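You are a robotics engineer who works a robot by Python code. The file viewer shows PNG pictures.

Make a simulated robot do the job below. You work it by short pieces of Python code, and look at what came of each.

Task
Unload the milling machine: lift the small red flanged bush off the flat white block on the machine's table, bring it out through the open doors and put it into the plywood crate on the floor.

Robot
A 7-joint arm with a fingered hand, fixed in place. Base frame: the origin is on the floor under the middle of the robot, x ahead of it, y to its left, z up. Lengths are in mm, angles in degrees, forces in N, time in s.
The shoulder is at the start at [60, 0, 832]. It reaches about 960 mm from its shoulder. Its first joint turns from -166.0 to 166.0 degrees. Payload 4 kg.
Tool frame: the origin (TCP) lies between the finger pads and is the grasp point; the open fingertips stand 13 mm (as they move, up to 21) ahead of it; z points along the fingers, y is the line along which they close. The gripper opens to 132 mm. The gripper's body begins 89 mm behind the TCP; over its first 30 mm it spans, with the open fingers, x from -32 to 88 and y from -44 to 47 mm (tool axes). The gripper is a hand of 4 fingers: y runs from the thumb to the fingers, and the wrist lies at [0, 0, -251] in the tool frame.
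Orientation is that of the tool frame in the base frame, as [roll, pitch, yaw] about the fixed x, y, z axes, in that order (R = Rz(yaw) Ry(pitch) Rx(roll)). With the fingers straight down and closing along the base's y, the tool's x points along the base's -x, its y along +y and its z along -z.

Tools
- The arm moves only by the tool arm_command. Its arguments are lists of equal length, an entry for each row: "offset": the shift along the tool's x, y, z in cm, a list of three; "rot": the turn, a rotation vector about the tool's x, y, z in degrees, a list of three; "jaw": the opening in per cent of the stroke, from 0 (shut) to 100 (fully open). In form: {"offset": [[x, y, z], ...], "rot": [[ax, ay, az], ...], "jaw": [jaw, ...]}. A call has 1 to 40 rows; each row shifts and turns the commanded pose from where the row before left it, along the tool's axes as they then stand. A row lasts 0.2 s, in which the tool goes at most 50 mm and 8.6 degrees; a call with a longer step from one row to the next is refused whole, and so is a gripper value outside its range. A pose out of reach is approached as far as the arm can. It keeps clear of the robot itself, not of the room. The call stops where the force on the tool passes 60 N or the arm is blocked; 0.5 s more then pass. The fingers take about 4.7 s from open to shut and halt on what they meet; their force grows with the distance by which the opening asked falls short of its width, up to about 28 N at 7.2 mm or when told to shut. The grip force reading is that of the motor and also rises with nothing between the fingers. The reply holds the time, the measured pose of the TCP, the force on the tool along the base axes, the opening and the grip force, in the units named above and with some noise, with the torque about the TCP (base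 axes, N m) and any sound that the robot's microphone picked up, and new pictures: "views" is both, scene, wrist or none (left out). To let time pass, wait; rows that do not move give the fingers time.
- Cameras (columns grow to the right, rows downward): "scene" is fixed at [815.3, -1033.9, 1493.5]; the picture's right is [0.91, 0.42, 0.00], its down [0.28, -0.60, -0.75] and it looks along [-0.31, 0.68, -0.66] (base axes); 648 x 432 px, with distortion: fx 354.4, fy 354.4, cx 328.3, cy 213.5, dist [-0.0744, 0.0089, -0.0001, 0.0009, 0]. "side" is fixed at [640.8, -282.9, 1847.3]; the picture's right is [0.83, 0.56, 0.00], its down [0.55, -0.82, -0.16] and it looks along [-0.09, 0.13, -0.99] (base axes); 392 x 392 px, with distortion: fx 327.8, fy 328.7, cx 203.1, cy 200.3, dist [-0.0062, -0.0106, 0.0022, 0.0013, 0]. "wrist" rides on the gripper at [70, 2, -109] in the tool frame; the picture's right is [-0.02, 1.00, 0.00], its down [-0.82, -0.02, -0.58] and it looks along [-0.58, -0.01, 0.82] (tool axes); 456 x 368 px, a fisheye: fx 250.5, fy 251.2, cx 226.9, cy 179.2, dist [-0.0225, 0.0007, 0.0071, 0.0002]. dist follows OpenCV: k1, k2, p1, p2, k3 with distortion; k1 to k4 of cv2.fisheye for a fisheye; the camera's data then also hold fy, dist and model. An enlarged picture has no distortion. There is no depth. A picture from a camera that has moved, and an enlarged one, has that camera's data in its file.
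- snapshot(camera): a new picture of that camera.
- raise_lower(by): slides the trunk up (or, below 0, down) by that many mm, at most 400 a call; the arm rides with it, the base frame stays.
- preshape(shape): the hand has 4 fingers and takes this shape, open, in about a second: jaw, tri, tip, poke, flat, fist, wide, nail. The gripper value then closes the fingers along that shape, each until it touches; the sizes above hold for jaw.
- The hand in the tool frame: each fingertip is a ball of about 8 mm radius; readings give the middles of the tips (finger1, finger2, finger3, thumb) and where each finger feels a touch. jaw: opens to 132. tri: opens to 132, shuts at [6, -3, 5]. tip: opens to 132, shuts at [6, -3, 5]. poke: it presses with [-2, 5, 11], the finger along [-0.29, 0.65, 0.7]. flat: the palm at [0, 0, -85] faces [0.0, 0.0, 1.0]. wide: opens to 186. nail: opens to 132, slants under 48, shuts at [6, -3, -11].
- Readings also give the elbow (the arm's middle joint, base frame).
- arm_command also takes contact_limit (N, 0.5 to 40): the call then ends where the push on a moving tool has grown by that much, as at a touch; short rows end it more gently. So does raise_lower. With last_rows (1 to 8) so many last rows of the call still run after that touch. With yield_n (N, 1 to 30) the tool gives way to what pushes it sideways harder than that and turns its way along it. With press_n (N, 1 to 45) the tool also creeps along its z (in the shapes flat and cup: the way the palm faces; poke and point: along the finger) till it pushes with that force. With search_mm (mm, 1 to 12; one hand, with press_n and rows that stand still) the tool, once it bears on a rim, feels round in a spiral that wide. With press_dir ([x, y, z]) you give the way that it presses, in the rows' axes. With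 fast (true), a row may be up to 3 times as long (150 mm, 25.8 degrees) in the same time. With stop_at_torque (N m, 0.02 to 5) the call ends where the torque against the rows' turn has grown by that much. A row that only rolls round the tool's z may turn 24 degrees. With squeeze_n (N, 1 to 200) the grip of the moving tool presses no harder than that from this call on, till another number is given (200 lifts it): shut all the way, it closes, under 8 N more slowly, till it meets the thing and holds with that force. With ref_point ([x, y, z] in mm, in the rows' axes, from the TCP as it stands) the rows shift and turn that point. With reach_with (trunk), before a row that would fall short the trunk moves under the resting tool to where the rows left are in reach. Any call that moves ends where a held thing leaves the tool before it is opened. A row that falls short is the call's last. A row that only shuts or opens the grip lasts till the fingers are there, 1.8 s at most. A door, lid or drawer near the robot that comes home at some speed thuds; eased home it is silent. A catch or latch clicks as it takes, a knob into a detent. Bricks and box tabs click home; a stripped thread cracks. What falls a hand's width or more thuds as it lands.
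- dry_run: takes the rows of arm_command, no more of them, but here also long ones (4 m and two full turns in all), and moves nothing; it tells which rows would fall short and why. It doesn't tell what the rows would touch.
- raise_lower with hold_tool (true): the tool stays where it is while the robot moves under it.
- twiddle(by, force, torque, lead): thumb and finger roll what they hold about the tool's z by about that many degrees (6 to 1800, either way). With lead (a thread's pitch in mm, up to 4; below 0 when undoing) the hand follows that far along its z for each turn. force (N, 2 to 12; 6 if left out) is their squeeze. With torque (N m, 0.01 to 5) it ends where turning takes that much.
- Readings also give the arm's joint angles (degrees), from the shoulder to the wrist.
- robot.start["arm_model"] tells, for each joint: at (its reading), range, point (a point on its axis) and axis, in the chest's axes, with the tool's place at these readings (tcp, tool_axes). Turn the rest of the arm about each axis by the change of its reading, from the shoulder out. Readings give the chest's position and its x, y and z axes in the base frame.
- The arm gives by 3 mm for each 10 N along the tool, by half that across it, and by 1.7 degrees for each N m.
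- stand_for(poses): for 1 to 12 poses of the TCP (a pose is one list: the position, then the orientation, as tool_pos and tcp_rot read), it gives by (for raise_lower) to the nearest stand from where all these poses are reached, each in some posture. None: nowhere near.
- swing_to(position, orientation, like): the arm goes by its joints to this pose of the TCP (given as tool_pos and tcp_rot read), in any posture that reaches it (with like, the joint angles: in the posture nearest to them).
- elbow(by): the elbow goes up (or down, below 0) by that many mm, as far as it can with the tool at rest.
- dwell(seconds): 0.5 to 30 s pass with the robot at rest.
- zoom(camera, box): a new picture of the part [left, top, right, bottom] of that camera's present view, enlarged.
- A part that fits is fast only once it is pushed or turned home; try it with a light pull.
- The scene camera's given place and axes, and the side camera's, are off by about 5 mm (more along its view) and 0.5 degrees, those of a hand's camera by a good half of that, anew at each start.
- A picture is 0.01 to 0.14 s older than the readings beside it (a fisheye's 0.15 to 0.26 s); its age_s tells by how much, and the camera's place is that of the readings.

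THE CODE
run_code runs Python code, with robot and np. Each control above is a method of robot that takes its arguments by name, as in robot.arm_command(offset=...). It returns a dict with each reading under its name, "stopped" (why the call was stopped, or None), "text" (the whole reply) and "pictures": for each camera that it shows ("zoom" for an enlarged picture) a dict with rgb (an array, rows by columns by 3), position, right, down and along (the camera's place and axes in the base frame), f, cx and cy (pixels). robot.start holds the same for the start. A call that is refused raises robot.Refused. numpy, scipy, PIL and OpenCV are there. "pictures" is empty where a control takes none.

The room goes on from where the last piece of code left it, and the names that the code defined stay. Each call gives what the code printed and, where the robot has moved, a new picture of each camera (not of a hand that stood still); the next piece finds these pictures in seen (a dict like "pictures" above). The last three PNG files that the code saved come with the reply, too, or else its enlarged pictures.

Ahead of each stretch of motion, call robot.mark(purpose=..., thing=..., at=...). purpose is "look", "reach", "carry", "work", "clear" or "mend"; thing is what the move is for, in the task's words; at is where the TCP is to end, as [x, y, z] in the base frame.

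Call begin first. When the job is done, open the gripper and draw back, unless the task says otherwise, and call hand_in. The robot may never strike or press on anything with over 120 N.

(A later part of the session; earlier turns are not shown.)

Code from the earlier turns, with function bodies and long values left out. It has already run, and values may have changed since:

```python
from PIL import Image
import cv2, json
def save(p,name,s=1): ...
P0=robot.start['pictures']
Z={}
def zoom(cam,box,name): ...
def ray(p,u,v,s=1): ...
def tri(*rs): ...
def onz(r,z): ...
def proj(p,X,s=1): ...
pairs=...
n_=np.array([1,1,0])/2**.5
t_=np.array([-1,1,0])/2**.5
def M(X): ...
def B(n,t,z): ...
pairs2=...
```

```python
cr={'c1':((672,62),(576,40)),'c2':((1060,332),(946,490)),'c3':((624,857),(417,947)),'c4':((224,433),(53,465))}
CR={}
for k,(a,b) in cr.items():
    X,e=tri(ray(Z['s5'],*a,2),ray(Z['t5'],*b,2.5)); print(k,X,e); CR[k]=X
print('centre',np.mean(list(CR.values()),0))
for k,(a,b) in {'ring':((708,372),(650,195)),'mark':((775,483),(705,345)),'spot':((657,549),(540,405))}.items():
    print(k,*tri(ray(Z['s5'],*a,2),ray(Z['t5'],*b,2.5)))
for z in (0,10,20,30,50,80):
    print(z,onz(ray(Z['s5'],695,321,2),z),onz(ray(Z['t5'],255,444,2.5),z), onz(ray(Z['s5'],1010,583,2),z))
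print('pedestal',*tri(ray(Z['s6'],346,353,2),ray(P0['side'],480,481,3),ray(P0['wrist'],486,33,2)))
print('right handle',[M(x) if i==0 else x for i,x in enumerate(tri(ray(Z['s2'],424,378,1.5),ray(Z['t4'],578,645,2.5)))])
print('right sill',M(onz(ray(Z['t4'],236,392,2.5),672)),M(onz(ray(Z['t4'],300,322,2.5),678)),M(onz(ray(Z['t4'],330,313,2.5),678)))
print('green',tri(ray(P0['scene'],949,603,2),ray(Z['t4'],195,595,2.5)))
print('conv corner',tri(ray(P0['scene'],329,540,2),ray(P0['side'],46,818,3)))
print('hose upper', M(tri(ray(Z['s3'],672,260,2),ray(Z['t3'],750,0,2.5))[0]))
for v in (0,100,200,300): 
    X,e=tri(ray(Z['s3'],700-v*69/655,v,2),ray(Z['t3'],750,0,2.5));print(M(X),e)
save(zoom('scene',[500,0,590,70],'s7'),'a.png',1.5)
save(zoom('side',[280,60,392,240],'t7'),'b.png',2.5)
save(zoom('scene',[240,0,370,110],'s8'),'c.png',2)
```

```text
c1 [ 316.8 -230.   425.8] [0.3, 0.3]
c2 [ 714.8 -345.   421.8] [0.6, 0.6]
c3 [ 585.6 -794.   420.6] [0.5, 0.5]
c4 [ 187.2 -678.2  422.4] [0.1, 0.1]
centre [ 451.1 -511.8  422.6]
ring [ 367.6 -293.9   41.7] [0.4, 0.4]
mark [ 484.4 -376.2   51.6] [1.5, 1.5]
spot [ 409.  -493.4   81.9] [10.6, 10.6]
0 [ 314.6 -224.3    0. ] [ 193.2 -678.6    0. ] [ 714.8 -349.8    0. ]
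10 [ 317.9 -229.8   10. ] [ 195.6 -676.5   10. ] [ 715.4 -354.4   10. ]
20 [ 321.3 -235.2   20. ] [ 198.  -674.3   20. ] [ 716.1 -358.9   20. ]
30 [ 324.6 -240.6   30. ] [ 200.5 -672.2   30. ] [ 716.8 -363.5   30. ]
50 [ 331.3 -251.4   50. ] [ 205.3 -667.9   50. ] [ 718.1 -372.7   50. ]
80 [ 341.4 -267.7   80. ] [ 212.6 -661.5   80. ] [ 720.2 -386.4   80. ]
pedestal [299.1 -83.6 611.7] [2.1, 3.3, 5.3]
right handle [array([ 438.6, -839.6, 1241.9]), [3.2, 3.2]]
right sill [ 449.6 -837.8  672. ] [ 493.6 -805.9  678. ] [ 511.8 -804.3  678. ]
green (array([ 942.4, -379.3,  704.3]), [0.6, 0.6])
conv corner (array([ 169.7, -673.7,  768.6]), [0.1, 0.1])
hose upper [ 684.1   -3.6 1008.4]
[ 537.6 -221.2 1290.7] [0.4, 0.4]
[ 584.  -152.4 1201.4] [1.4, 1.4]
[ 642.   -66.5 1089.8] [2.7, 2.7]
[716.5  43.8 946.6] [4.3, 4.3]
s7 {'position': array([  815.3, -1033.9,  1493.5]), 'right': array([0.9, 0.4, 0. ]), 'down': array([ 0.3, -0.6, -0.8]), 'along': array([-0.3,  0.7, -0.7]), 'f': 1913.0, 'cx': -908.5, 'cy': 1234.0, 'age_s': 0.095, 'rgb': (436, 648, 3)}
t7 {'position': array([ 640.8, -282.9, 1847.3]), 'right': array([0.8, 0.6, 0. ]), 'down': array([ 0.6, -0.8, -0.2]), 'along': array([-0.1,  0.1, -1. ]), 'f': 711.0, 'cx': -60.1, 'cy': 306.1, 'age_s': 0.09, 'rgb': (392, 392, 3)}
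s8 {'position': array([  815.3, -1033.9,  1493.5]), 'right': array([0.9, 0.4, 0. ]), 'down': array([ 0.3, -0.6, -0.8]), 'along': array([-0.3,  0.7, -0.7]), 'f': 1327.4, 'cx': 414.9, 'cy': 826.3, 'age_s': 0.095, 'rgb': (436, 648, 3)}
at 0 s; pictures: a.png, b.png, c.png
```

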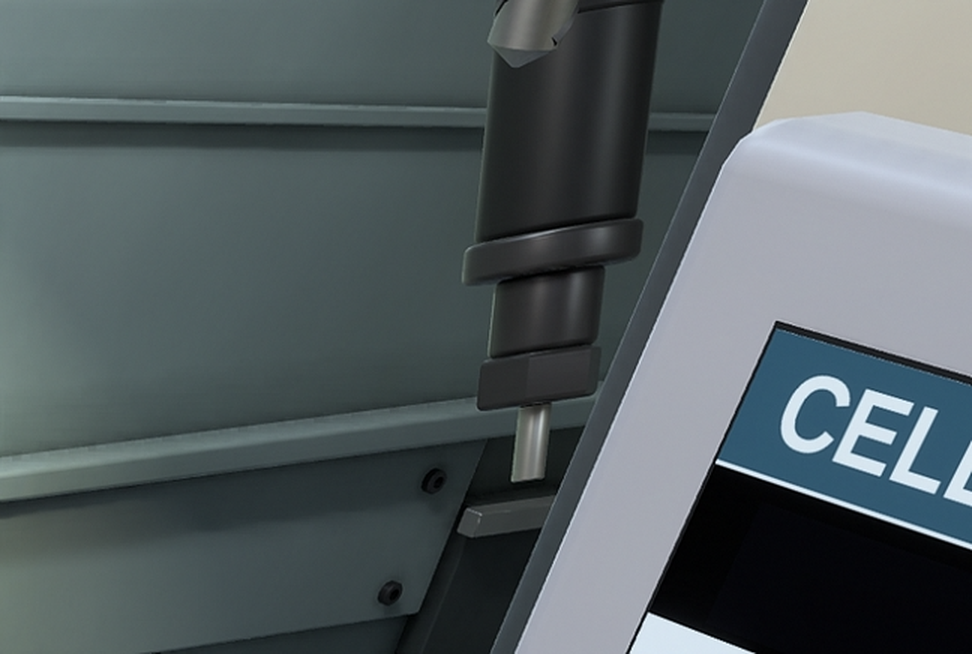

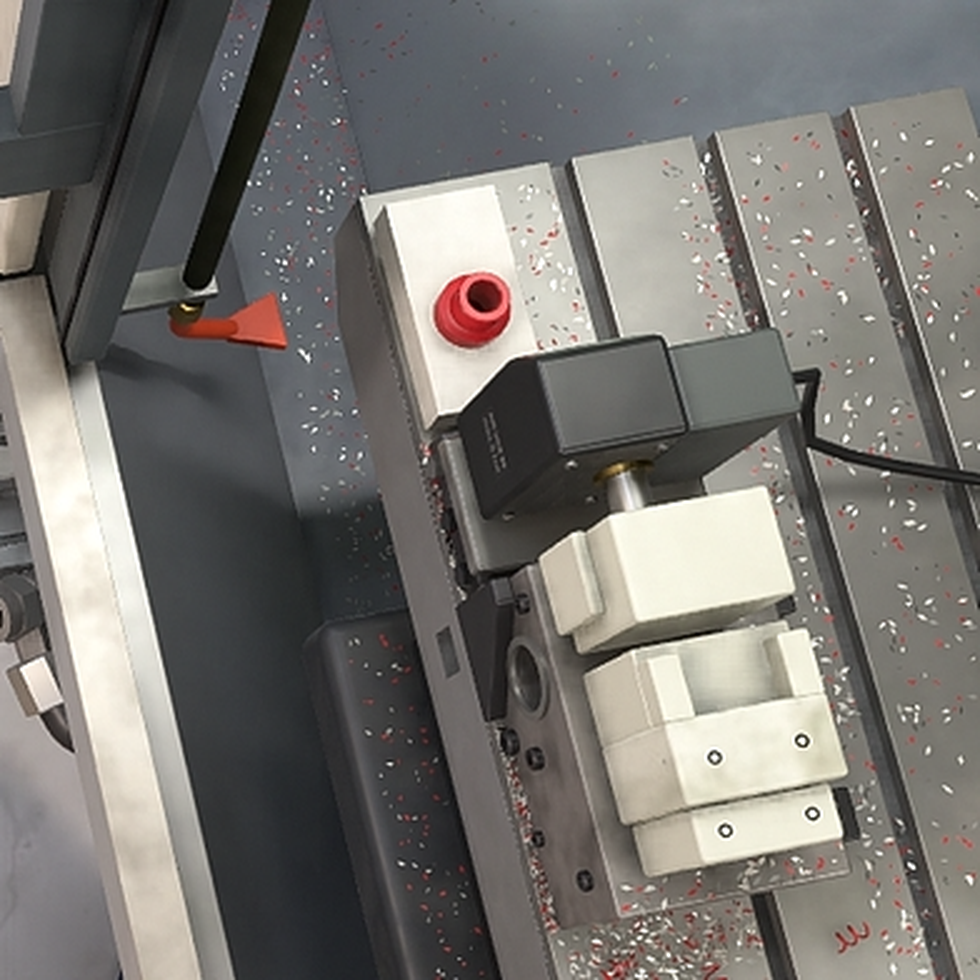

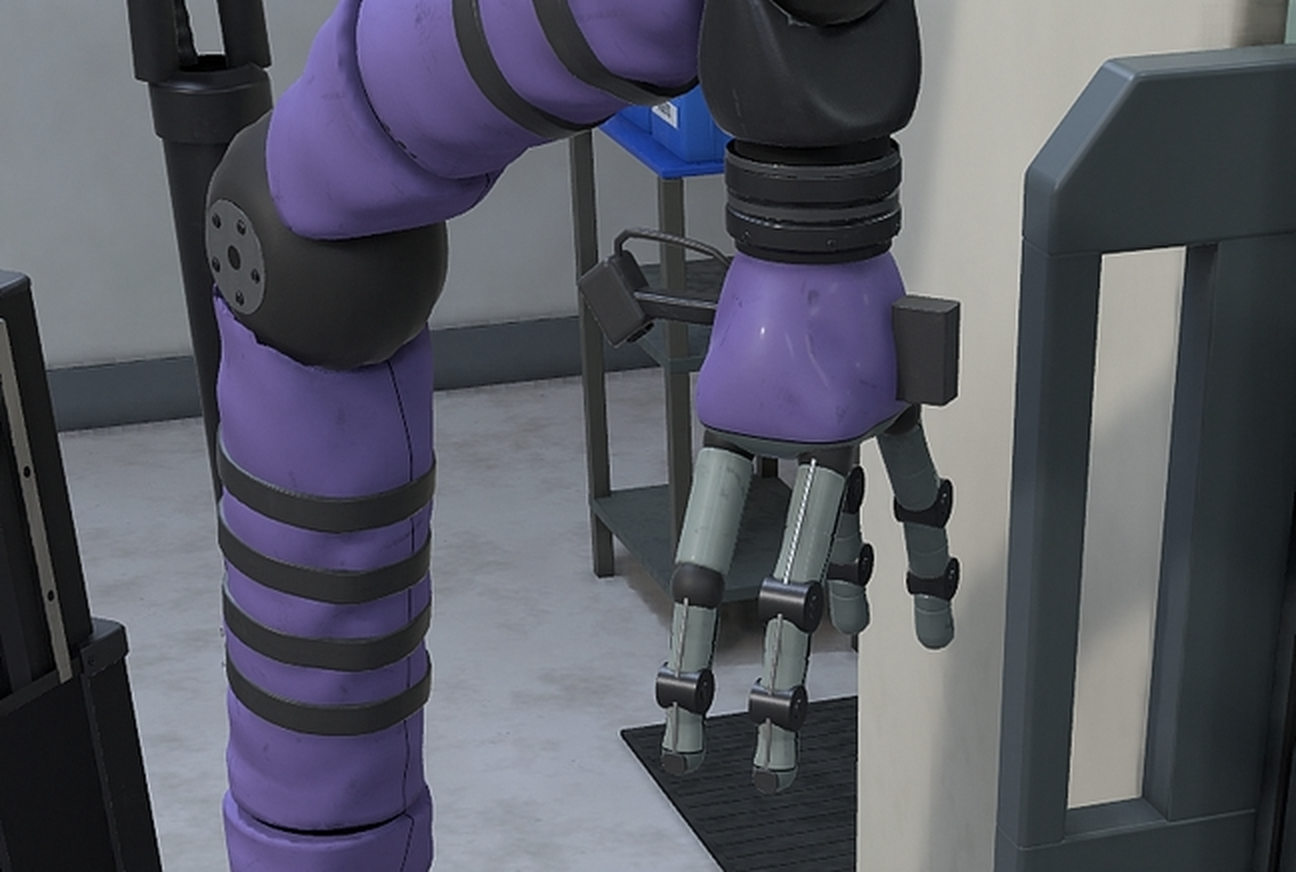

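```python
from scipy.spatial.transform import Rotation as Rot, Slerp
from scipy.optimize import least_squares, minimize
am=robot.start['arm_model']
AT=np.array(am['at']);PT=np.array(am['point']);AX=np.array(am['axis']);AX/=np.linalg.norm(AX,axis=1)[:,None];RG=np.array(am['range'])
C0=np.array(robot.start['chest position']);CA=np.array(robot.start['chest axes']).T
def rodr(a,th):
    K=np.array([[0,-a[2],a[1]],[a[2],0,-a[0]],[-a[1],a[0],0]]);return np.eye(3)+np.sin(th)*K+(1-np.cos(th))*K@K
def fk(q,h=0):
    R=CA.copy();p=C0+np.array([0,0,h]);pts=[]
    for i in range(7):
        pts.append(R@PT[i]+p)
        Ri=rodr(AX[i],np.radians(q[i]-AT[i]))
        p=p+R@(PT[i]-Ri@PT[i]);R=R@Ri
    return np.array(pts),R@np.array(am['tcp'])+p,R@np.array(am['tool_axes']).T
pts,tcp,R=fk(AT);print(pts,tcp,R.round(2))
def RR(r): return Rot.from_euler('xyz',r['tcp_rot'],degrees=True).as_matrix()
def eul(R): return Rot.from_matrix(R).as_euler('xyz',degrees=True)
def rows_from(poses,p0,R0):
    off=[];rot=[]
    for p,R in poses:
        off.append((R0.T@(p-p0)/10).tolist());rot.append(Rot.from_matrix(R0.T@R).as_rotvec(degrees=True).tolist());p0,R0=p,R
    return off,rot
p0=np.array(robot.start['tool_pos']);R0=RR(robot.start)
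Rd=np.stack([t_,n_,[0,0,-1]],1)
Rg=rodr(-t_,np.radians(20))@Rd;print(Rg.round(2)*10)
off,rot=rows_from([(B(710,-293,840),Rg)],p0,R0)
r=robot.dry_run(offset=off,rot=rot,jaw=[50]);print(r)
print(robot.stand_for(poses=[[*B(710,-293,840),*eul(Rg)]]))
print(robot.stand_for(poses=[[450,-400,55,*eul(R0)]]))
save(zoom('side',[40,0,200,190],'t8'),'a.png',2.5)
save(zoom('scene',[190,60,350,300],'s9'),'b.png',2.5)
```

```text
[[  60.    -0.1  667.7]
 [  60.    -0.1  833.4]
 [  66.8   -2.2  944. ]
 [ 117.3  -20.8 1199.8]
 [ 196.8  -52.5 1272.3]
 [ 391.9 -130.7 1351.7]
 [ 391.7 -130.3 1281.7]] [ 391.3 -129.6 1100.3] [[-1. -0. -0.]
 [-0.  1.  0.]
 [ 0.  0. -1.]]
[[-7.1  6.6  2.4]
 [ 7.1  6.6  2.4]
 [-0.   3.4 -9.4]]
{'stopped': None, 'text': 'every row is in reach\nfingertips at the last pose, as now bent (base frame): [[747.0, 357.0, 859.0], [773.0, 331.0, 859.0], [674.0, 233.0, 808.0], [649.0, 259.0, 809.0]]', 'every row is in reach': '', 'fingertips at the last pose, as now bent (base frame)': [[747.0, 357.0, 859.0], [773.0, 331.0, 859.0], [674.0, 233.0, 808.0], [649.0, 259.0, 809.0]], 'pictures': {}}
{'stopped': None, 'text': 'by: 200.0', 'by': 200.0, 'pictures': {}}
{'stopped': None, 'text': 'by: -200.0', 'by': -200.0, 'pictures': {}}
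t8 {'position': array([ 640.8, -282.9, 1847.3]), 'right': array([0.8, 0.6, 0. ]), 'down': array([ 0.6, -0.8, -0.2]), 'along': array([-0.1,  0.1, -1. ]), 'f': 667.8, 'cx': 367.6, 'cy': 412.8, 'age_s': 0.09, 'rgb': (392, 392, 3)}
s9 {'position': array([  815.3, -1033.9,  1493.5]), 'right': array([0.9, 0.4, 0. ]), 'down': array([ 0.3, -0.6, -0.8]), 'along': array([-0.3,  0.7, -0.7]), 'f': 629.4, 'cx': 430.6, 'cy': 280.0, 'age_s': 0.095, 'rgb': (436, 648, 3)}
at 0 s; pictures: scene, wrist, side, a.png, b.png
```

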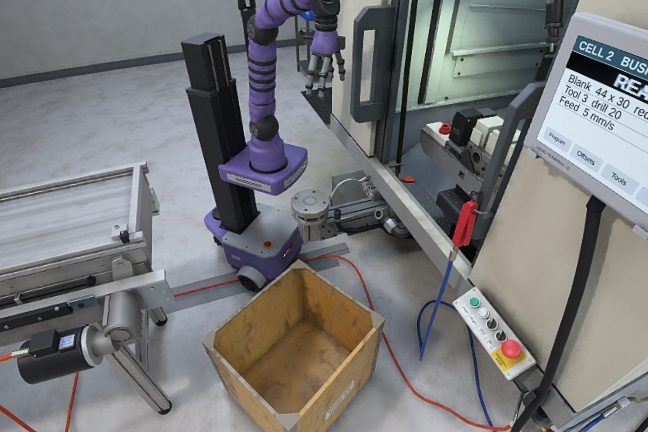

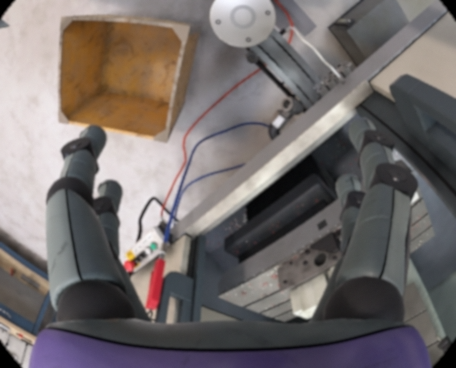

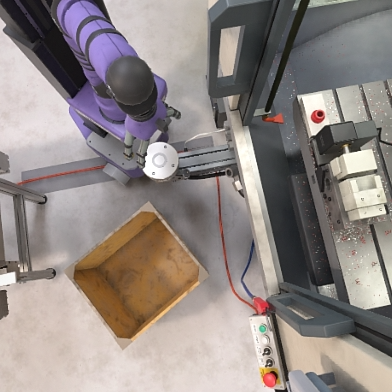

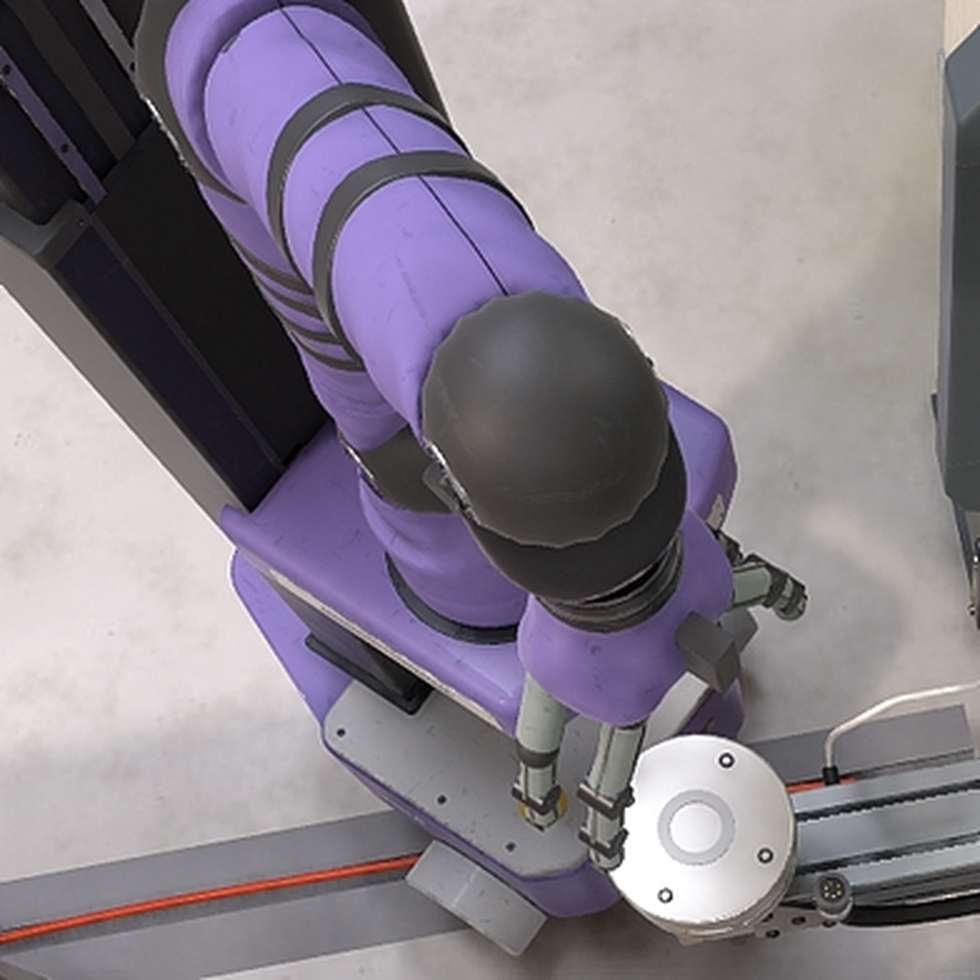

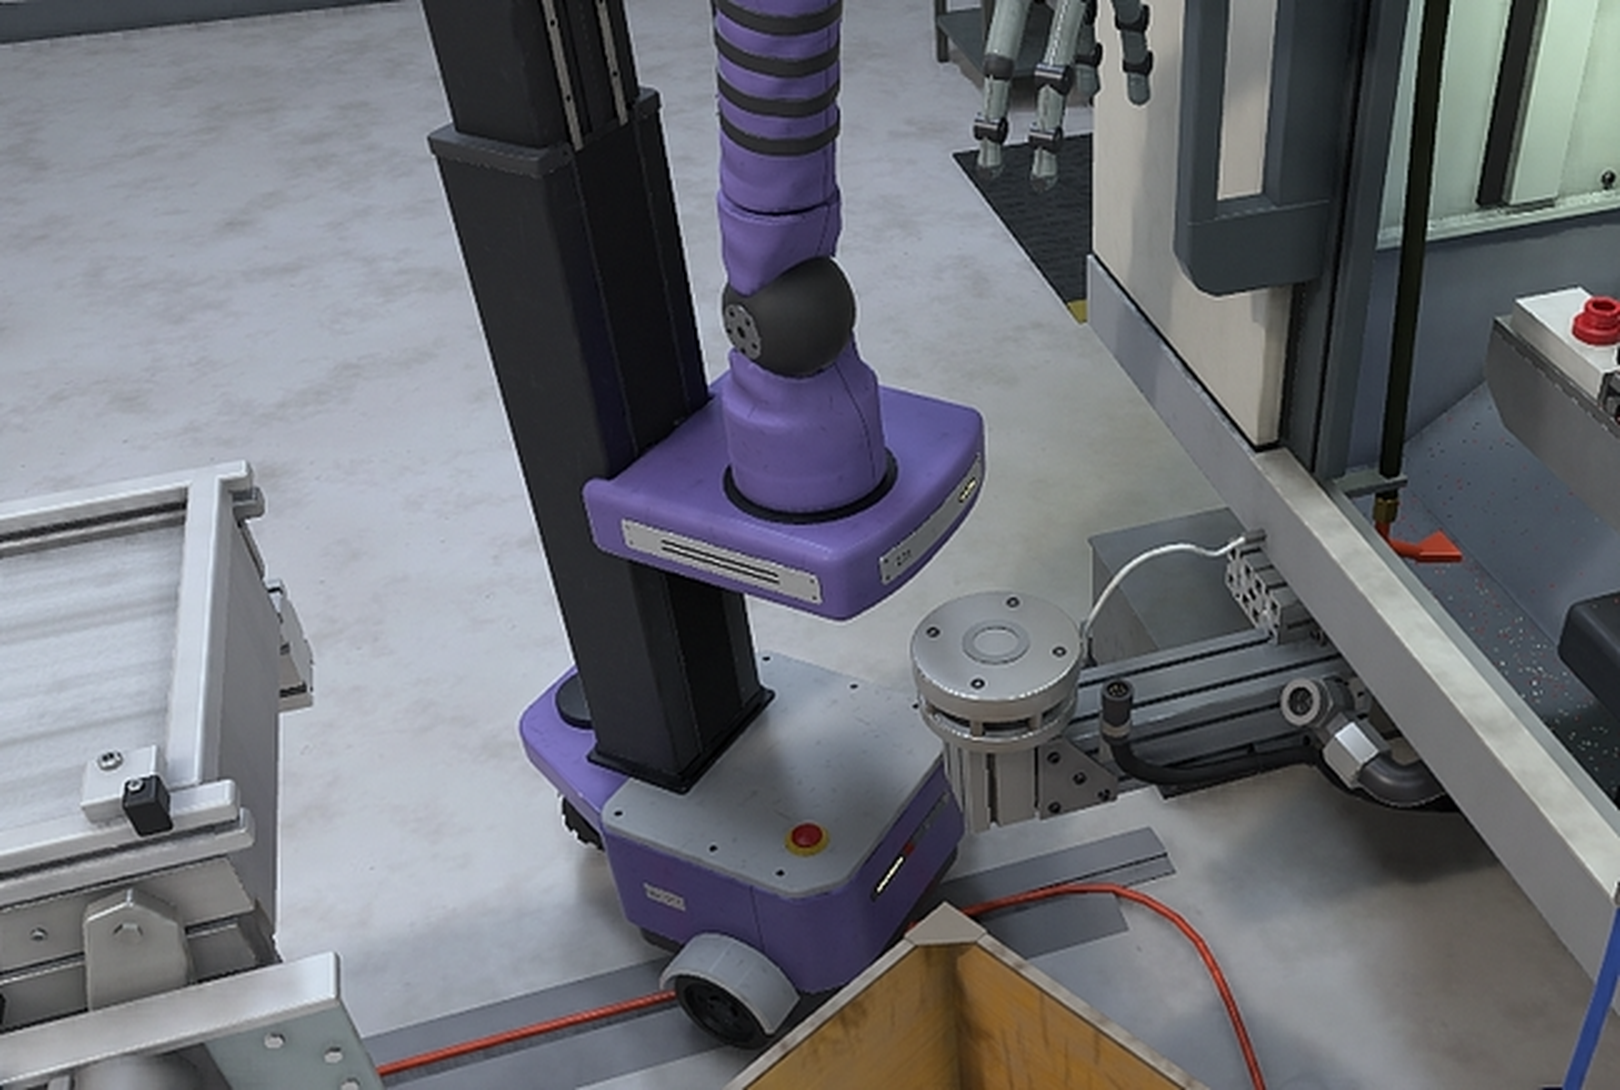

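```python
from PIL import ImageDraw
def overlay(p,X,name,s=2,r=4,lines=()):
    im=Image.fromarray(p['rgb']);im=im.resize((int(im.width*s),int(im.height*s)),Image.LANCZOS);d=ImageDraw.Draw(im)
    if len(X):
      for u,v in proj(p,X,s): d.ellipse([u-r,v-r,u+r,v+r],outline=(0,255,0))
    for L in lines: d.line([tuple(x) for x in proj(p,L,s)],fill=(0,255,255))
    im.save(name)
tips=p0+np.array(robot.start['fingertips'])@R0.T
overlay(zoom('scene',[295,45,365,105],'s10'),tips,'a.png',2)
overlay(zoom('side',[115,100,190,175],'t10'),tips,'b.png',2.5)

def sdbox(P,lo,hi):
    lo=np.array(lo);hi=np.array(hi);q=np.maximum(lo-P,P-hi)
    return np.linalg.norm(np.maximum(q,0),axis=-1)+np.minimum(q.max(-1),0)
def sdseg(P,a,b):
    a=np.array(a,float);b=np.array(b,float);u=np.clip((P-a)@(b-a)/((b-a)@(b-a)),0,1);return np.linalg.norm(P-a-u[:,None]*(b-a),axis=1)
MB={'Lhandle':((360,-183,860),(480,-148,1258)),'Ldoor':((488,-225,672),(518,300,1900)),'Lpanel':((450,-155,0),(490,600,1900)),
'Rhandle':((360,-845,860),(490,-810,1258)),'Rdoor':((488,-1300,672),(518,-800,1900)),'Rpanel':((450,-1500,0),(490,-838,1900)),
'sill':((445,-900,0),(515,0,675)),'vice':((678,-423,794),(825,-352,950)),'vice2':((672,-640,794),(830,-423,950)),'table':((672,-880,650),(1050,-193,794)),'block':((677,-351,794),(747,-213,819)),
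'beam':((150,-320,380),(450,-220,545)),'gun':((340,-890,780),(440,-830,1000)),'buttons':((365,-1120,640),(450,-880,720))}
cx_=(CR['c2']-CR['c1']+CR['c3']-CR['c4']);cx_[2]=0;cx_/=np.linalg.norm(cx_);cy_=np.array([cx_[1],-cx_[0],0]);co_=CR['c1']*[1,1,0]
def Cf(P): P=np.array(P)-co_;return np.stack([P@cx_,P@cy_,P[...,2]],-1)
def Cb(a,b,z): return co_+a*cx_+b*cy_+np.array([0,0,z])
print(Cf(np.array(list(CR.values()))))
CB={'wA':((0,0,0),(16,467,425)),'wB':((0,0,0),(415,16,425)),'wC':((399,0,0),(415,467,425)),'wD':((0,451,0),(415,467,425))}
def dists(P):
    Pm=M(P);Pc=Cf(P);D={k:sdbox(Pm,*v) for k,v in MB.items()}
    D.update({k:sdbox(Pc,*v) for k,v in CB.items()})
    D['gusset']=sdseg(Pc,(14,52,425),(52,14,425))
    D['hose']=sdseg(Pm,(611,-156,612),(565,-160,1500))-12
    q=np.stack([np.linalg.norm(P[:,:2]-[299,-84],axis=1)-68,P[:,2]-614],1)
    D['ped']=np.linalg.norm(np.maximum(q,0),axis=1)+np.minimum(q.max(1),0)
    D['conv']=sdbox(Pm,(-1500,-700,0),(-350,-130,800))
    return D
SH=np.array([60,0,832.]);L1=369.;L2=333.
print(np.linalg.norm(np.array(robot.start['elbow'])-SH),np.linalg.norm(p0-251*R0[:,2]-robot.start['elbow']))
HS=np.array([[0,0,-251,45],[0,0,-220,38],[0,0,-190,34],[0,0,-160,33],[0,10,-130,34],[0,-10,-130,34],[0,16,-105,32],[0,-16,-105,32],[72,2,-125,24],[-42,0,-125,16],[-42,0,-105,16]]+[[sx*18,sy*y,z,r] for sx in(1,-1) for sy in (1,-1) for y,z,r in((32,-80,14),(45,-40,14))],float)
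def spheres(S,E,p,R):
    W=p-251*R[:,2];u=np.linspace(0,1,14)[:,None]
    P=np.vstack([S+(E-S)*u,E+(W-E)*u,p+HS[:,:3]@R.T]);r=np.r_[np.full(14,52),np.linspace(52,43,14),HS[:,3]]
    return P,r
def clear(S,E,p,R,k=4):
    P,r=spheres(S,E,p,R);D=dists(P)
    return sorted([(round(float((d-r).min())),n,int((d-r).argmin())) for n,d in D.items()])[:k]
def elbow_at(S,W,sw):
    v=W-S;d=np.linalg.norm(v)
    if d>L1+L2-1: return None
    v/=d;a=(L1**2-L2**2+d*d)/2/d;h=np.sqrt(L1**2-a*a)
    up=np.array([0,0,1.])-v[2]*v;up/=np.linalg.norm(up);rt=np.cross(v,up)
    return S+a*v+h*(np.cos(np.radians(sw))*up+np.sin(np.radians(sw))*rt)
def Rgr(a,b,yaw=0): return rodr(n_,np.radians(b))@rodr(-t_,np.radians(a))@rodr(np.array([0,0,1.]),np.radians(yaw))@Rd
G=B(710,-293,846)
for a,b in((12,0),(12,5),(15,5),(20,0),(20,5),(25,5),(30,8),(40,10)):
  R=Rgr(a,b);W=G-251*R[:,2]
  for h in (0,150,300):
    S=SH+[0,0,h]
    for sw in (0,45,90):
        E=elbow_at(S,W,sw)
        if E is not None: print(a,b,h,sw,round(np.linalg.norm(W-S)),clear(S,E,G,R,3))
```

```text
s10 {'position': array([  815.3, -1033.9,  1493.5]), 'right': array([0.9, 0.4, 0. ]), 'down': array([ 0.3, -0.6, -0.8]), 'along': array([-0.3,  0.7, -0.7]), 'f': 2482.9, 'cx': 312.2, 'cy': 1201.6, 'age_s': 0.095, 'rgb': (436, 648, 3)}
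t10 {'position': array([ 640.8, -282.9, 1847.3]), 'right': array([0.8, 0.6, 0. ]), 'down': array([ 0.6, -0.8, -0.2]), 'along': array([-0.1,  0.1, -1. ]), 'f': 1703.8, 'cx': 459.9, 'cy': 522.8, 'age_s': 0.09, 'rgb': (392, 392, 3)}
[[  0.    0.  425.8]
 [414.2  -0.4 421.8]
 [415.2 466.9 420.6]
 [  0.3 466.5 422.4]]
368.3363815861801 328.56793891638137
12 0 150 0 673 [(-56, 'Lhandle', 15), (-47, 'Ldoor', 20), (0, 'Lpanel', 17)]
12 0 150 45 673 [(-10, 'Ldoor', 20), (1, 'vice', 38), (6, 'Lhandle', 15)]
12 0 150 90 673 [(1, 'vice', 38), (6, 'Ldoor', 20), (32, 'Lhandle', 12)]
12 0 300 0 666 [(-58, 'Lhandle', 13), (-44, 'Ldoor', 19), (0, 'Lpanel', 17)]
12 0 300 45 666 [(-3, 'Ldoor', 20), (1, 'vice', 38), (13, 'Lhandle', 12)]
12 0 300 90 666 [(1, 'vice', 38), (13, 'Ldoor', 20), (43, 'Lhandle', 12)]
12 5 150 0 682 [(-47, 'Lhandle', 13), (-31, 'Ldoor', 20), (-8, 'vice', 38)]
12 5 150 45 682 [(-8, 'vice', 38), (0, 'Ldoor', 20), (7, 'Lhandle', 13)]
12 5 150 90 682 [(-8, 'vice', 38), (14, 'Ldoor', 20), (28, 'Lhandle', 12)]
12 5 300 0 674 [(-47, 'Lhandle', 13), (-35, 'Ldoor', 19), (-8, 'vice', 38)]
12 5 300 45 674 [(-8, 'vice', 38), (7, 'Ldoor', 19), (14, 'Lhandle', 12)]
12 5 300 90 674 [(-8, 'vice', 38), (21, 'Ldoor', 20), (40, 'Lhandle', 12)]
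15 5 150 0 669 [(-45, 'Lhandle', 15), (-31, 'Ldoor', 20), (-8, 'vice', 38)]
15 5 150 45 669 [(-8, 'vice', 38), (9, 'Ldoor', 20), (22, 'Lhandle', 15)]
15 5 150 90 669 [(-8, 'vice', 38), (27, 'Ldoor', 20), (42, 'block', 46)]
15 5 300 0 663 [(-46, 'Lhandle', 13), (-30, 'Ldoor', 19), (-8, 'vice', 38)]
15 5 300 45 663 [(-8, 'vice', 38), (15, 'Ldoor', 20), (28, 'Lhandle', 12)]
15 5 300 90 663 [(-8, 'vice', 38), (32, 'Ldoor', 21), (42, 'block', 46)]
20 0 0 0 681 [(-51, 'Lhandle', 16), (-39, 'Ldoor', 21), (1, 'vice', 38)]
20 0 0 45 681 [(-11, 'Ldoor', 21), (-1, 'Lhandle', 16), (1, 'vice', 38)]
20 0 0 90 681 [(1, 'vice', 38), (3, 'Ldoor', 21), (25, 'Lhandle', 15)]
20 0 150 0 641 [(-48, 'Lhandle', 16), (-37, 'Ldoor', 21), (1, 'vice', 38)]
20 0 150 45 641 [(1, 'vice', 38), (8, 'Ldoor', 21), (34, 'Lhandle', 16)]
20 0 150 90 641 [(1, 'vice', 38), (27, 'Ldoor', 23), (40, 'block', 42)]
20 0 300 0 635 [(-54, 'Lhandle', 13), (-39, 'Ldoor', 20), (1, 'vice', 38)]
20 0 300 45 635 [(1, 'vice', 38), (13, 'Ldoor', 21), (40, 'block', 42)]
20 0 300 90 635 [(1, 'vice', 38), (28, 'Ldoor', 23), (40, 'block', 42)]
20 5 0 0 688 [(-40, 'Lhandle', 15), (-23, 'Ldoor', 21), (-7, 'vice', 38)]
20 5 0 45 688 [(-7, 'vice', 38), (0, 'Ldoor', 21), (0, 'Lhandle', 15)]
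20 5 0 90 688 [(-7, 'vice', 38), (11, 'Ldoor', 21), (20, 'Lhandle', 15)]
20 5 150 0 649 [(-44, 'Lhandle', 15), (-22, 'Ldoor', 20), (-7, 'vice', 38)]
20 5 150 45 649 [(-7, 'vice', 38), (21, 'Ldoor', 21), (39, 'block', 46)]
20 5 150 90 649 [(-7, 'vice', 38), (39, 'Ldoor', 22), (39, 'block', 46)]
20 5 300 0 644 [(-44, 'Lhandle', 13), (-25, 'Ldoor', 20), (-7, 'vice', 38)]
20 5 300 45 644 [(-7, 'vice', 38), (26, 'Ldoor', 21), (39, 'block', 46)]
20 5 300 90 644 [(-7, 'vice', 38), (39, 'block', 46), (42, 'Ldoor', 22)]
25 5 0 0 668 [(-38, 'Lhandle', 16), (-16, 'Ldoor', 21), (-1, 'vice', 38)]
25 5 0 45 668 [(-1, 'vice', 38), (15, 'Ldoor', 22), (25, 'Lhandle', 16)]
25 5 0 90 668 [(-1, 'vice', 38), (30, 'Ldoor', 22), (35, 'block', 46)]
25 5 150 0 630 [(-36, 'Lhandle', 16), (-18, 'Ldoor', 21), (-1, 'vice', 38)]
25 5 150 45 630 [(-1, 'vice', 38), (29, 'Ldoor', 22), (35, 'block', 46)]
25 5 150 90 630 [(-1, 'vice', 38), (35, 'block', 46), (46, 'Ldoor', 23)]
25 5 300 0 626 [(-41, 'Lhandle', 13), (-18, 'Ldoor', 20), (-1, 'vice', 38)]
25 5 300 45 626 [(-1, 'vice', 38), (33, 'Ldoor', 22), (35, 'block', 46)]
25 5 300 90 626 [(-1, 'vice', 38), (35, 'block', 46), (47, 'Ldoor', 24)]
30 8 0 0 652 [(-27, 'Lhandle', 17), (-4, 'Ldoor', 22), (5, 'vice', 38)]
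30 8 0 45 652 [(5, 'vice', 38), (31, 'block', 46), (32, 'Ldoor', 22)]
30 8 0 90 652 [(5, 'vice', 38), (31, 'block', 46), (47, 'Ldoor', 23)]
30 8 150 0 616 [(-29, 'Lhandle', 16), (-3, 'Ldoor', 21), (5, 'vice', 38)]
30 8 150 45 616 [(5, 'vice', 38), (31, 'block', 46), (43, 'Ldoor', 23)]
30 8 150 90 616 [(5, 'vice', 38), (31, 'block', 46), (51, 'table', 46)]
30 8 300 0 615 [(-30, 'Lhandle', 13), (-3, 'Ldoor', 21), (5, 'vice', 38)]
30 8 300 45 615 [(5, 'vice', 38), (31, 'block', 46), (46, 'Ldoor', 22)]
30 8 300 90 615 [(5, 'vice', 38), (31, 'block', 46), (51, 'table', 46)]
40 10 0 0 615 [(-15, 'Lhandle', 18), (13, 'Ldoor', 23), (13, 'vice', 43)]
40 10 0 45 615 [(13, 'vice', 43), (23, 'block', 46), (41, 'table', 46)]
40 10 0 90 615 [(13, 'vice', 43), (23, 'block', 46), (41, 'table', 46)]
40 10 150 0 583 [(-17, 'Lhandle', 16), (13, 'Ldoor', 22), (13, 'vice', 43)]
40 10 150 45 583 [(13, 'vice', 43), (23, 'block', 46), (41, 'table', 46)]
40 10 150 90 583 [(13, 'vice', 43), (23, 'block', 46), (41, 'table', 46)]
40 10 300 0 588 [(-17, 'Lhandle', 13), (12, 'Ldoor', 21), (13, 'vice', 43)]
40 10 300 45 588 [(13, 'vice', 43), (23, 'block', 46), (41, 'table', 46)]
40 10 300 90 588 [(13, 'vice', 43), (23, 'block', 46), (41, 'table', 46)]
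at 0 s; pictures: a.png, b.png
```

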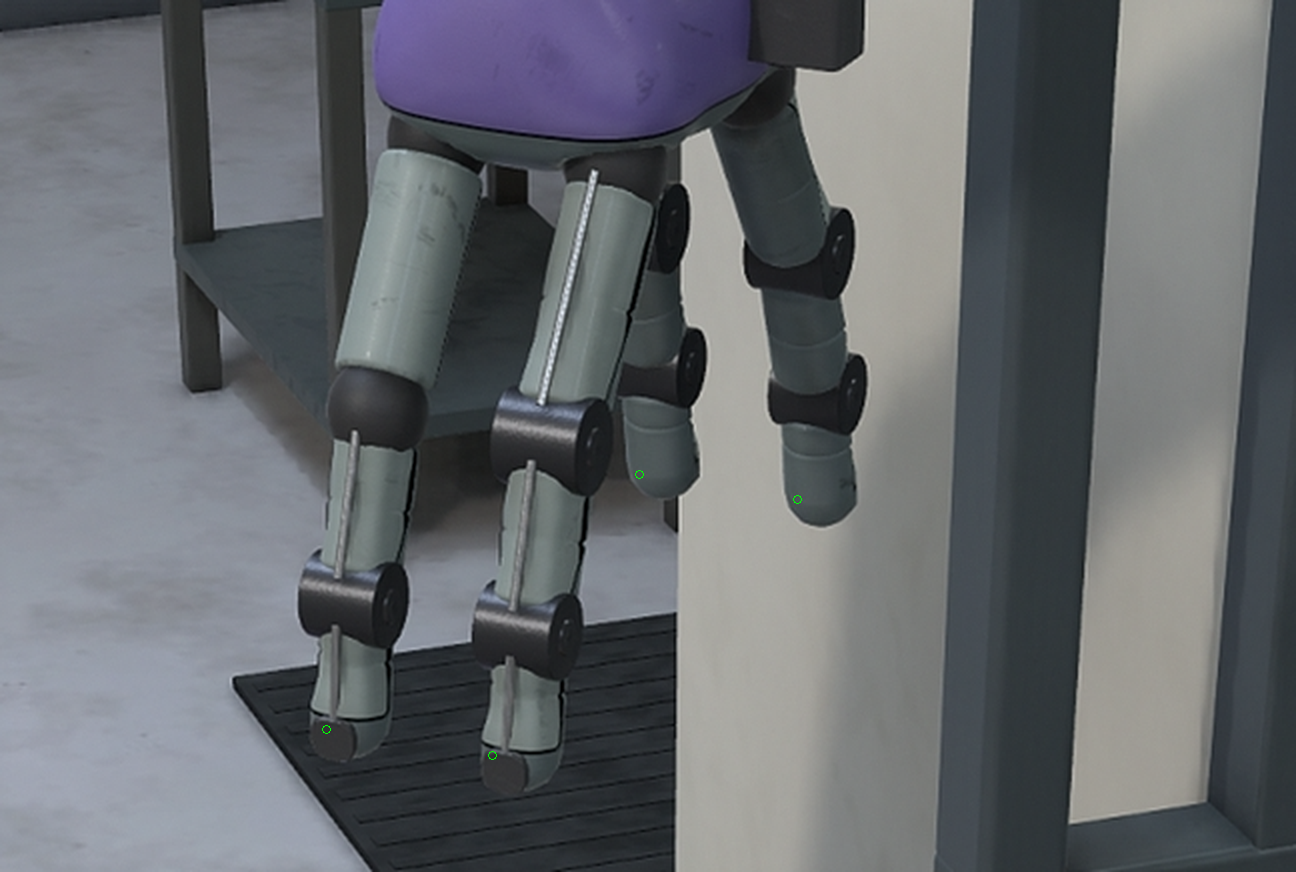

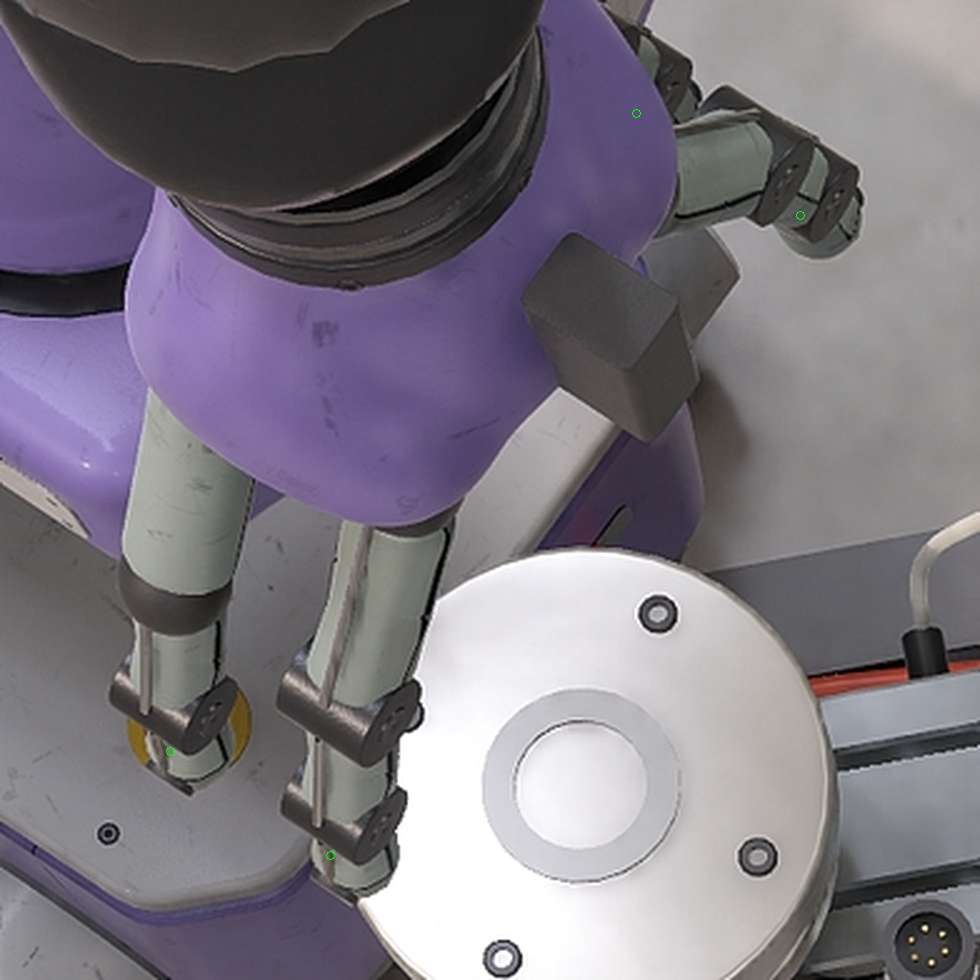

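```python
obs_s=[(661,462),(822,491),(523,751),(352,724)];obs_t=[None,(822,218),(356,852),(189,747)]
for i in (1,2,3):
    X,e=tri(ray(Z['s10'],*obs_s[i],2),ray(Z['t10'],*obs_t[i],2.5));print(X-tips[i],e)
dl=X-tips[i]
for a,b in (((946,309),(627,370)),((960,299),(676,297)),((948,405),(650,442)),((895,303),(522,302))):
    X,e=tri(ray(Z['s8'],*a,2),ray(Z['t10'],*b,2.5));print('box',R0.T@(X-dl-p0),e)
for a,b in (((464,252),(440,457)),((409,470),(334,573)),((523,558),(398,790))):
    X,e=tri(ray(Z['s1'],*a,1.5),ray(Z['t1'],*b,2));print('vice',M(X),e)
X,e=tri(ray(Z['s1'],843,139,1.5),ray(Z['t7'],776,328,2.5));print('grey',M(X),e)
def circ(c,r,n=40): a=np.linspace(0,2*np.pi,n);return np.array(c)+np.stack([r*np.cos(a),r*np.sin(a),0*a],1)
def bushlines(c): c=np.array(c,float);return [circ(c,10),circ(c,15.5),circ(c-[0,0,18],15.5),circ(c-[0,0,18],22),circ(c-[0,0,30],22)]
overlay(zoom('scene',[430,118,460,142],'s11'),[],'a.png',1.5,lines=bushlines([709.1,295.2,848]))
overlay(zoom('side',[303,101,333,131],'t11'),[],'b.png',2,lines=bushlines([709.1,295.2,848]))
```

```text
[4.6 1.2 2.2] [0.3, 0.3]
[4.3 3.3 0.7] [0.7, 0.7]
[3.4 2.8 0.8] [0.8, 0.8]
box [ -53.5   -7.6 -137.1] [0.7, 0.7]
box [ -53.     6.  -137.1] [0.7, 0.7]
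box [ -54.    -7.2 -106.6] [1.6, 1.6]
box [ -34.4   -7.5 -137.1] [0.9, 0.9]
vice [ 682.5 -356.5  915.7] [1.6, 1.6]
vice [ 681.1 -358.5  833.5] [1.4, 1.4]
vice [ 682.  -425.   834.3] [0.5, 0.5]
grey [ 815.7 -374.9  942.9] [1.9, 1.9]
s11 {'position': array([  815.3, -1033.9,  1493.5]), 'right': array([0.9, 0.4, 0. ]), 'down': array([ 0.3, -0.6, -0.8]), 'along': array([-0.3,  0.7, -0.7]), 'f': 5024.3, 'cx': -1350.6, 'cy': 1416.5, 'age_s': 0.095, 'rgb': (436, 648, 3)}
t11 {'position': array([ 640.8, -282.9, 1847.3]), 'right': array([0.8, 0.6, 0. ]), 'down': array([ 0.6, -0.8, -0.2]), 'along': array([-0.1,  0.1, -1. ]), 'f': 4262.0, 'cx': -1299.4, 'cy': 1292.5, 'age_s': 0.09, 'rgb': (392, 392, 3)}
at 0 s; pictures: a.png, b.png
```

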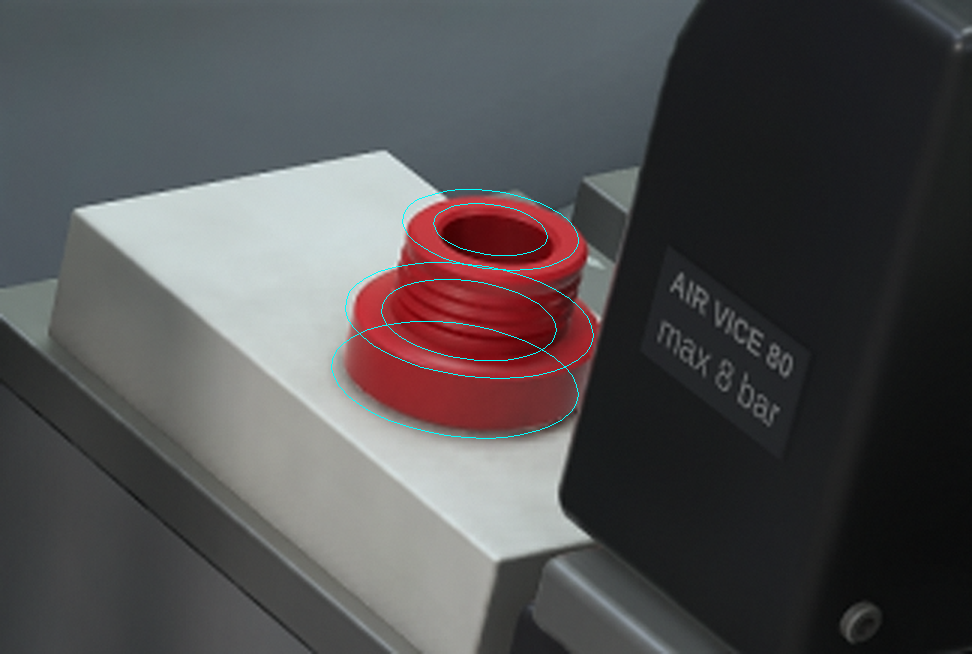

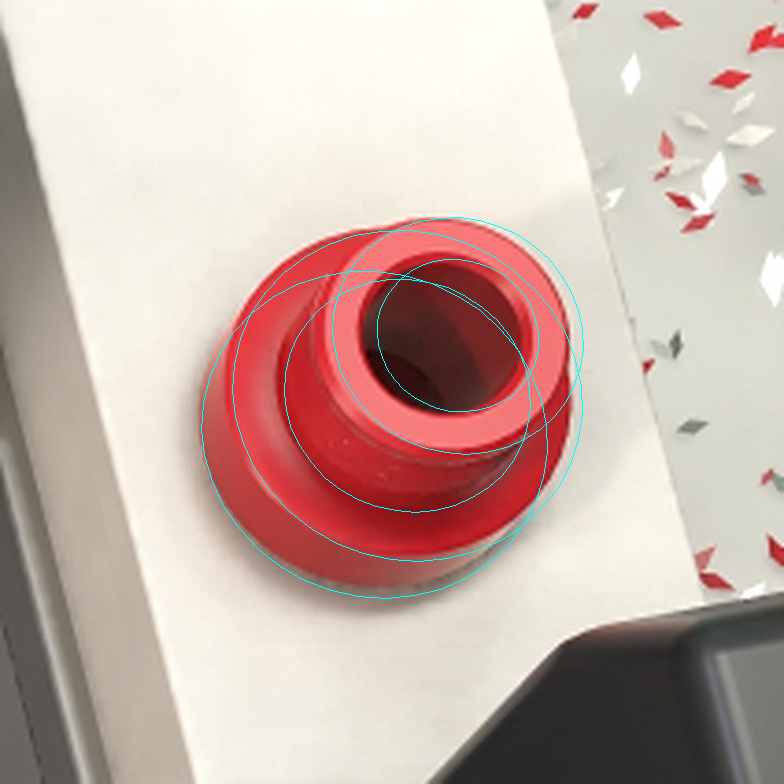

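```python
L1=368.5;L2=330.
MB['vice']=((680,-425,794),(825,-357,917));MB['vicetop']=((680,-425,794),(825,-365,950))
HS[9]=[-44,0,-128,12];HS[10]=[-44,0,-115,12]
def ik(p,R,h,sw,q0):
    S=SH+[0,0,h];E=elbow_at(S,p-251*R[:,2],sw)
    def f(q):
        pts,t,Rq=fk(q,h);return np.r_[t-p,300*Rot.from_matrix(Rq@R.T).as_rotvec(),0.2*(pts[3]-E)]
    s=least_squares(f,np.clip(q0,RG[:,0]+1,RG[:,1]-1),bounds=(RG[:,0],RG[:,1]));return s.x,round(s.cost,1)
def clq(q,h,k=3):
    pts,t,R=fk(q,h);return clear(pts[1],pts[3],t,R,k)
Rg=Rgr(18,4);G=B(700,-292,844)
for h in (150,200,250,300):
  for sw in (60,80,100):
    q,c=ik(G,Rg,h,sw,np.array([0,80,70,40,-70,70,-110]));print(h,sw,q,c,clear(SH+[0,0,h],elbow_at(SH+[0,0,h],G-251*Rg[:,2],sw),G,Rg))
# crate
res=[]
for h in (-275,-240,-200,-160):
  for a in range(90,330,30):
    for b in range(90,380,30):
      for sw in (-20,0,15,30,45,60):
        p=Cb(a,b,65);R=rodr(np.array([0,0,1.]),np.radians(-70))@Rd
        S=SH+[0,0,h];E=elbow_at(S,p-251*R[:,2],sw)
        if E is None: continue
        c=clear(S,E,p,R,3);res.append((c[0][0],h,a,b,sw,round(np.linalg.norm(p-251*R[:,2]-S)),c))
res.sort(key=lambda x:-x[0])
for x in res[:25]:print(x)
```

```text
150 60 [  5.4  68.7  67.2  59.  -56.5  64.9   2. ] 1.1 [(15, 'vicetop', 38), (27, 'Ldoor', 21), (27, 'vice', 38), (44, 'block', 46)]
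150 80 [  7.7  77.7  85.6  59.1 -75.3  74.4   6.6] 1.0 [(15, 'vicetop', 38), (27, 'vice', 38), (34, 'Ldoor', 22), (44, 'block', 46)]
150 100 [  7.   87.  103.3  59.1 -92.6  84.6   7.7] 0.9 [(15, 'vicetop', 38), (27, 'vice', 38), (36, 'Ldoor', 22), (44, 'block', 46)]
200 60 [  5.8  72.2  65.5  61.4 -59.1  60.3   3.4] 1.0 [(15, 'vicetop', 38), (27, 'vice', 38), (30, 'Ldoor', 21), (44, 'block', 46)]
200 80 [  8.5  81.5  83.7  61.4 -77.9  70.3   7.7] 0.9 [(15, 'vicetop', 38), (27, 'vice', 38), (37, 'Ldoor', 22), (44, 'block', 46)]
200 100 [  8.   91.1 101.2  61.4 -95.   81.    8.4] 0.8 [(15, 'vicetop', 38), (27, 'vice', 38), (38, 'Ldoor', 22), (44, 'block', 46)]
250 60 [  5.6  76.1  63.5  62.1 -61.6  56.1   4.1] 1.0 [(15, 'vicetop', 38), (27, 'vice', 38), (32, 'Ldoor', 21), (44, 'block', 46)]
250 80 [  8.6  85.4  81.5  62.1 -80.5  66.4   8.2] 0.9 [(15, 'vicetop', 38), (27, 'vice', 38), (38, 'Ldoor', 22), (44, 'block', 46)]
250 100 [  8.5  95.1  99.   62.1 -97.4  77.2   8.4] 0.8 [(15, 'vicetop', 38), (27, 'vice', 38), (38, 'Ldoor', 22), (44, 'block', 46)]
300 60 [  4.9  80.3  61.5  61.4 -63.8  52.4   4.3] 1.0 [(15, 'vicetop', 38), (27, 'vice', 38), (32, 'Ldoor', 21), (44, 'block', 46)]
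300 80 [  8.1  89.4  79.4  61.4 -82.7  62.7   7.9] 0.9 [(15, 'vicetop', 38), (27, 'vice', 38), (38, 'Ldoor', 22), (44, 'block', 46)]
300 100 [  8.4  99.   96.9  61.4 -99.6  73.4   7.7] 0.8 [(15, 'vicetop', 38), (27, 'vice', 38), (37, 'Ldoor', 22), (44, 'block', 46)]
(15, -275, 210, 150, 15, 647, [(15, 'ped', 8), (16, 'wA', 18), (27, 'gusset', 18)])
(14, -240, 180, 150, 15, 638, [(14, 'wA', 19), (22, 'ped', 7), (33, 'gusset', 19)])
(13, -275, 180, 150, 15, 623, [(13, 'wA', 19), (24, 'ped', 7), (34, 'gusset', 19)])
(13, -200, 180, 150, 15, 656, [(13, 'wA', 19), (19, 'ped', 8), (29, 'gusset', 19)])
(12, -240, 210, 150, 15, 661, [(12, 'ped', 8), (15, 'wA', 18), (25, 'gusset', 18)])
(10, -275, 150, 180, 0, 615, [(10, 'wA', 20), (16, 'ped', 8), (38, 'gusset', 19)])
(10, -275, 180, 180, 0, 638, [(10, 'ped', 8), (16, 'wA', 19), (33, 'gusset', 18)])
(10, -240, 150, 180, 0, 630, [(10, 'wA', 20), (16, 'ped', 8), (38, 'gusset', 19)])
(9, -275, 150, 120, 15, 586, [(9, 'wB', 36), (10, 'wA', 20), (25, 'ped', 7)])
(9, -275, 180, 120, 15, 609, [(9, 'wB', 36), (17, 'ped', 8), (21, 'wA', 20)])
(9, -275, 210, 120, 30, 634, [(9, 'wB', 36), (10, 'wA', 18), (24, 'gusset', 18)])
(9, -275, 240, 120, 30, 659, [(9, 'wA', 17), (9, 'wB', 36), (14, 'gusset', 17)])
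(9, -240, 150, 120, 15, 601, [(9, 'wB', 36), (12, 'wA', 20), (23, 'ped', 7)])
(9, -240, 180, 120, 15, 624, [(9, 'wB', 36), (14, 'ped', 8), (23, 'wA', 20)])
(9, -240, 180, 180, 0, 652, [(9, 'ped', 8), (15, 'wA', 19), (32, 'gusset', 18)])
(9, -240, 210, 120, 30, 648, [(9, 'wB', 36), (12, 'wA', 18), (23, 'gusset', 18)])
(9, -200, 150, 120, 15, 620, [(9, 'wB', 36), (13, 'wA', 20), (21, 'ped', 7)])
(9, -200, 180, 120, 15, 643, [(9, 'wB', 36), (11, 'ped', 8), (22, 'wA', 20)])
(9, -200, 180, 180, 0, 670, [(9, 'ped', 8), (9, 'wA', 19), (25, 'gusset', 18)])
(9, -200, 210, 120, 30, 666, [(9, 'wB', 36), (11, 'wA', 18), (17, 'gusset', 18)])
(9, -160, 150, 120, 15, 642, [(9, 'wB', 36), (11, 'wA', 20), (18, 'ped', 8)])
(8, -240, 240, 120, 30, 672, [(8, 'ped', 8), (8, 'wA', 17), (9, 'gusset', 17)])
(8, -200, 150, 180, 0, 649, [(8, 'wA', 20), (16, 'ped', 8), (35, 'gusset', 19)])
(8, -200, 180, 120, 30, 643, [(8, 'wA', 19), (9, 'wB', 36), (24, 'gusset', 19)])
(7, -275, 210, 120, 15, 634, [(7, 'ped', 8), (9, 'wB', 36), (26, 'wA', 18)])
at 0 s; pictures: none, as the robot has not moved
```

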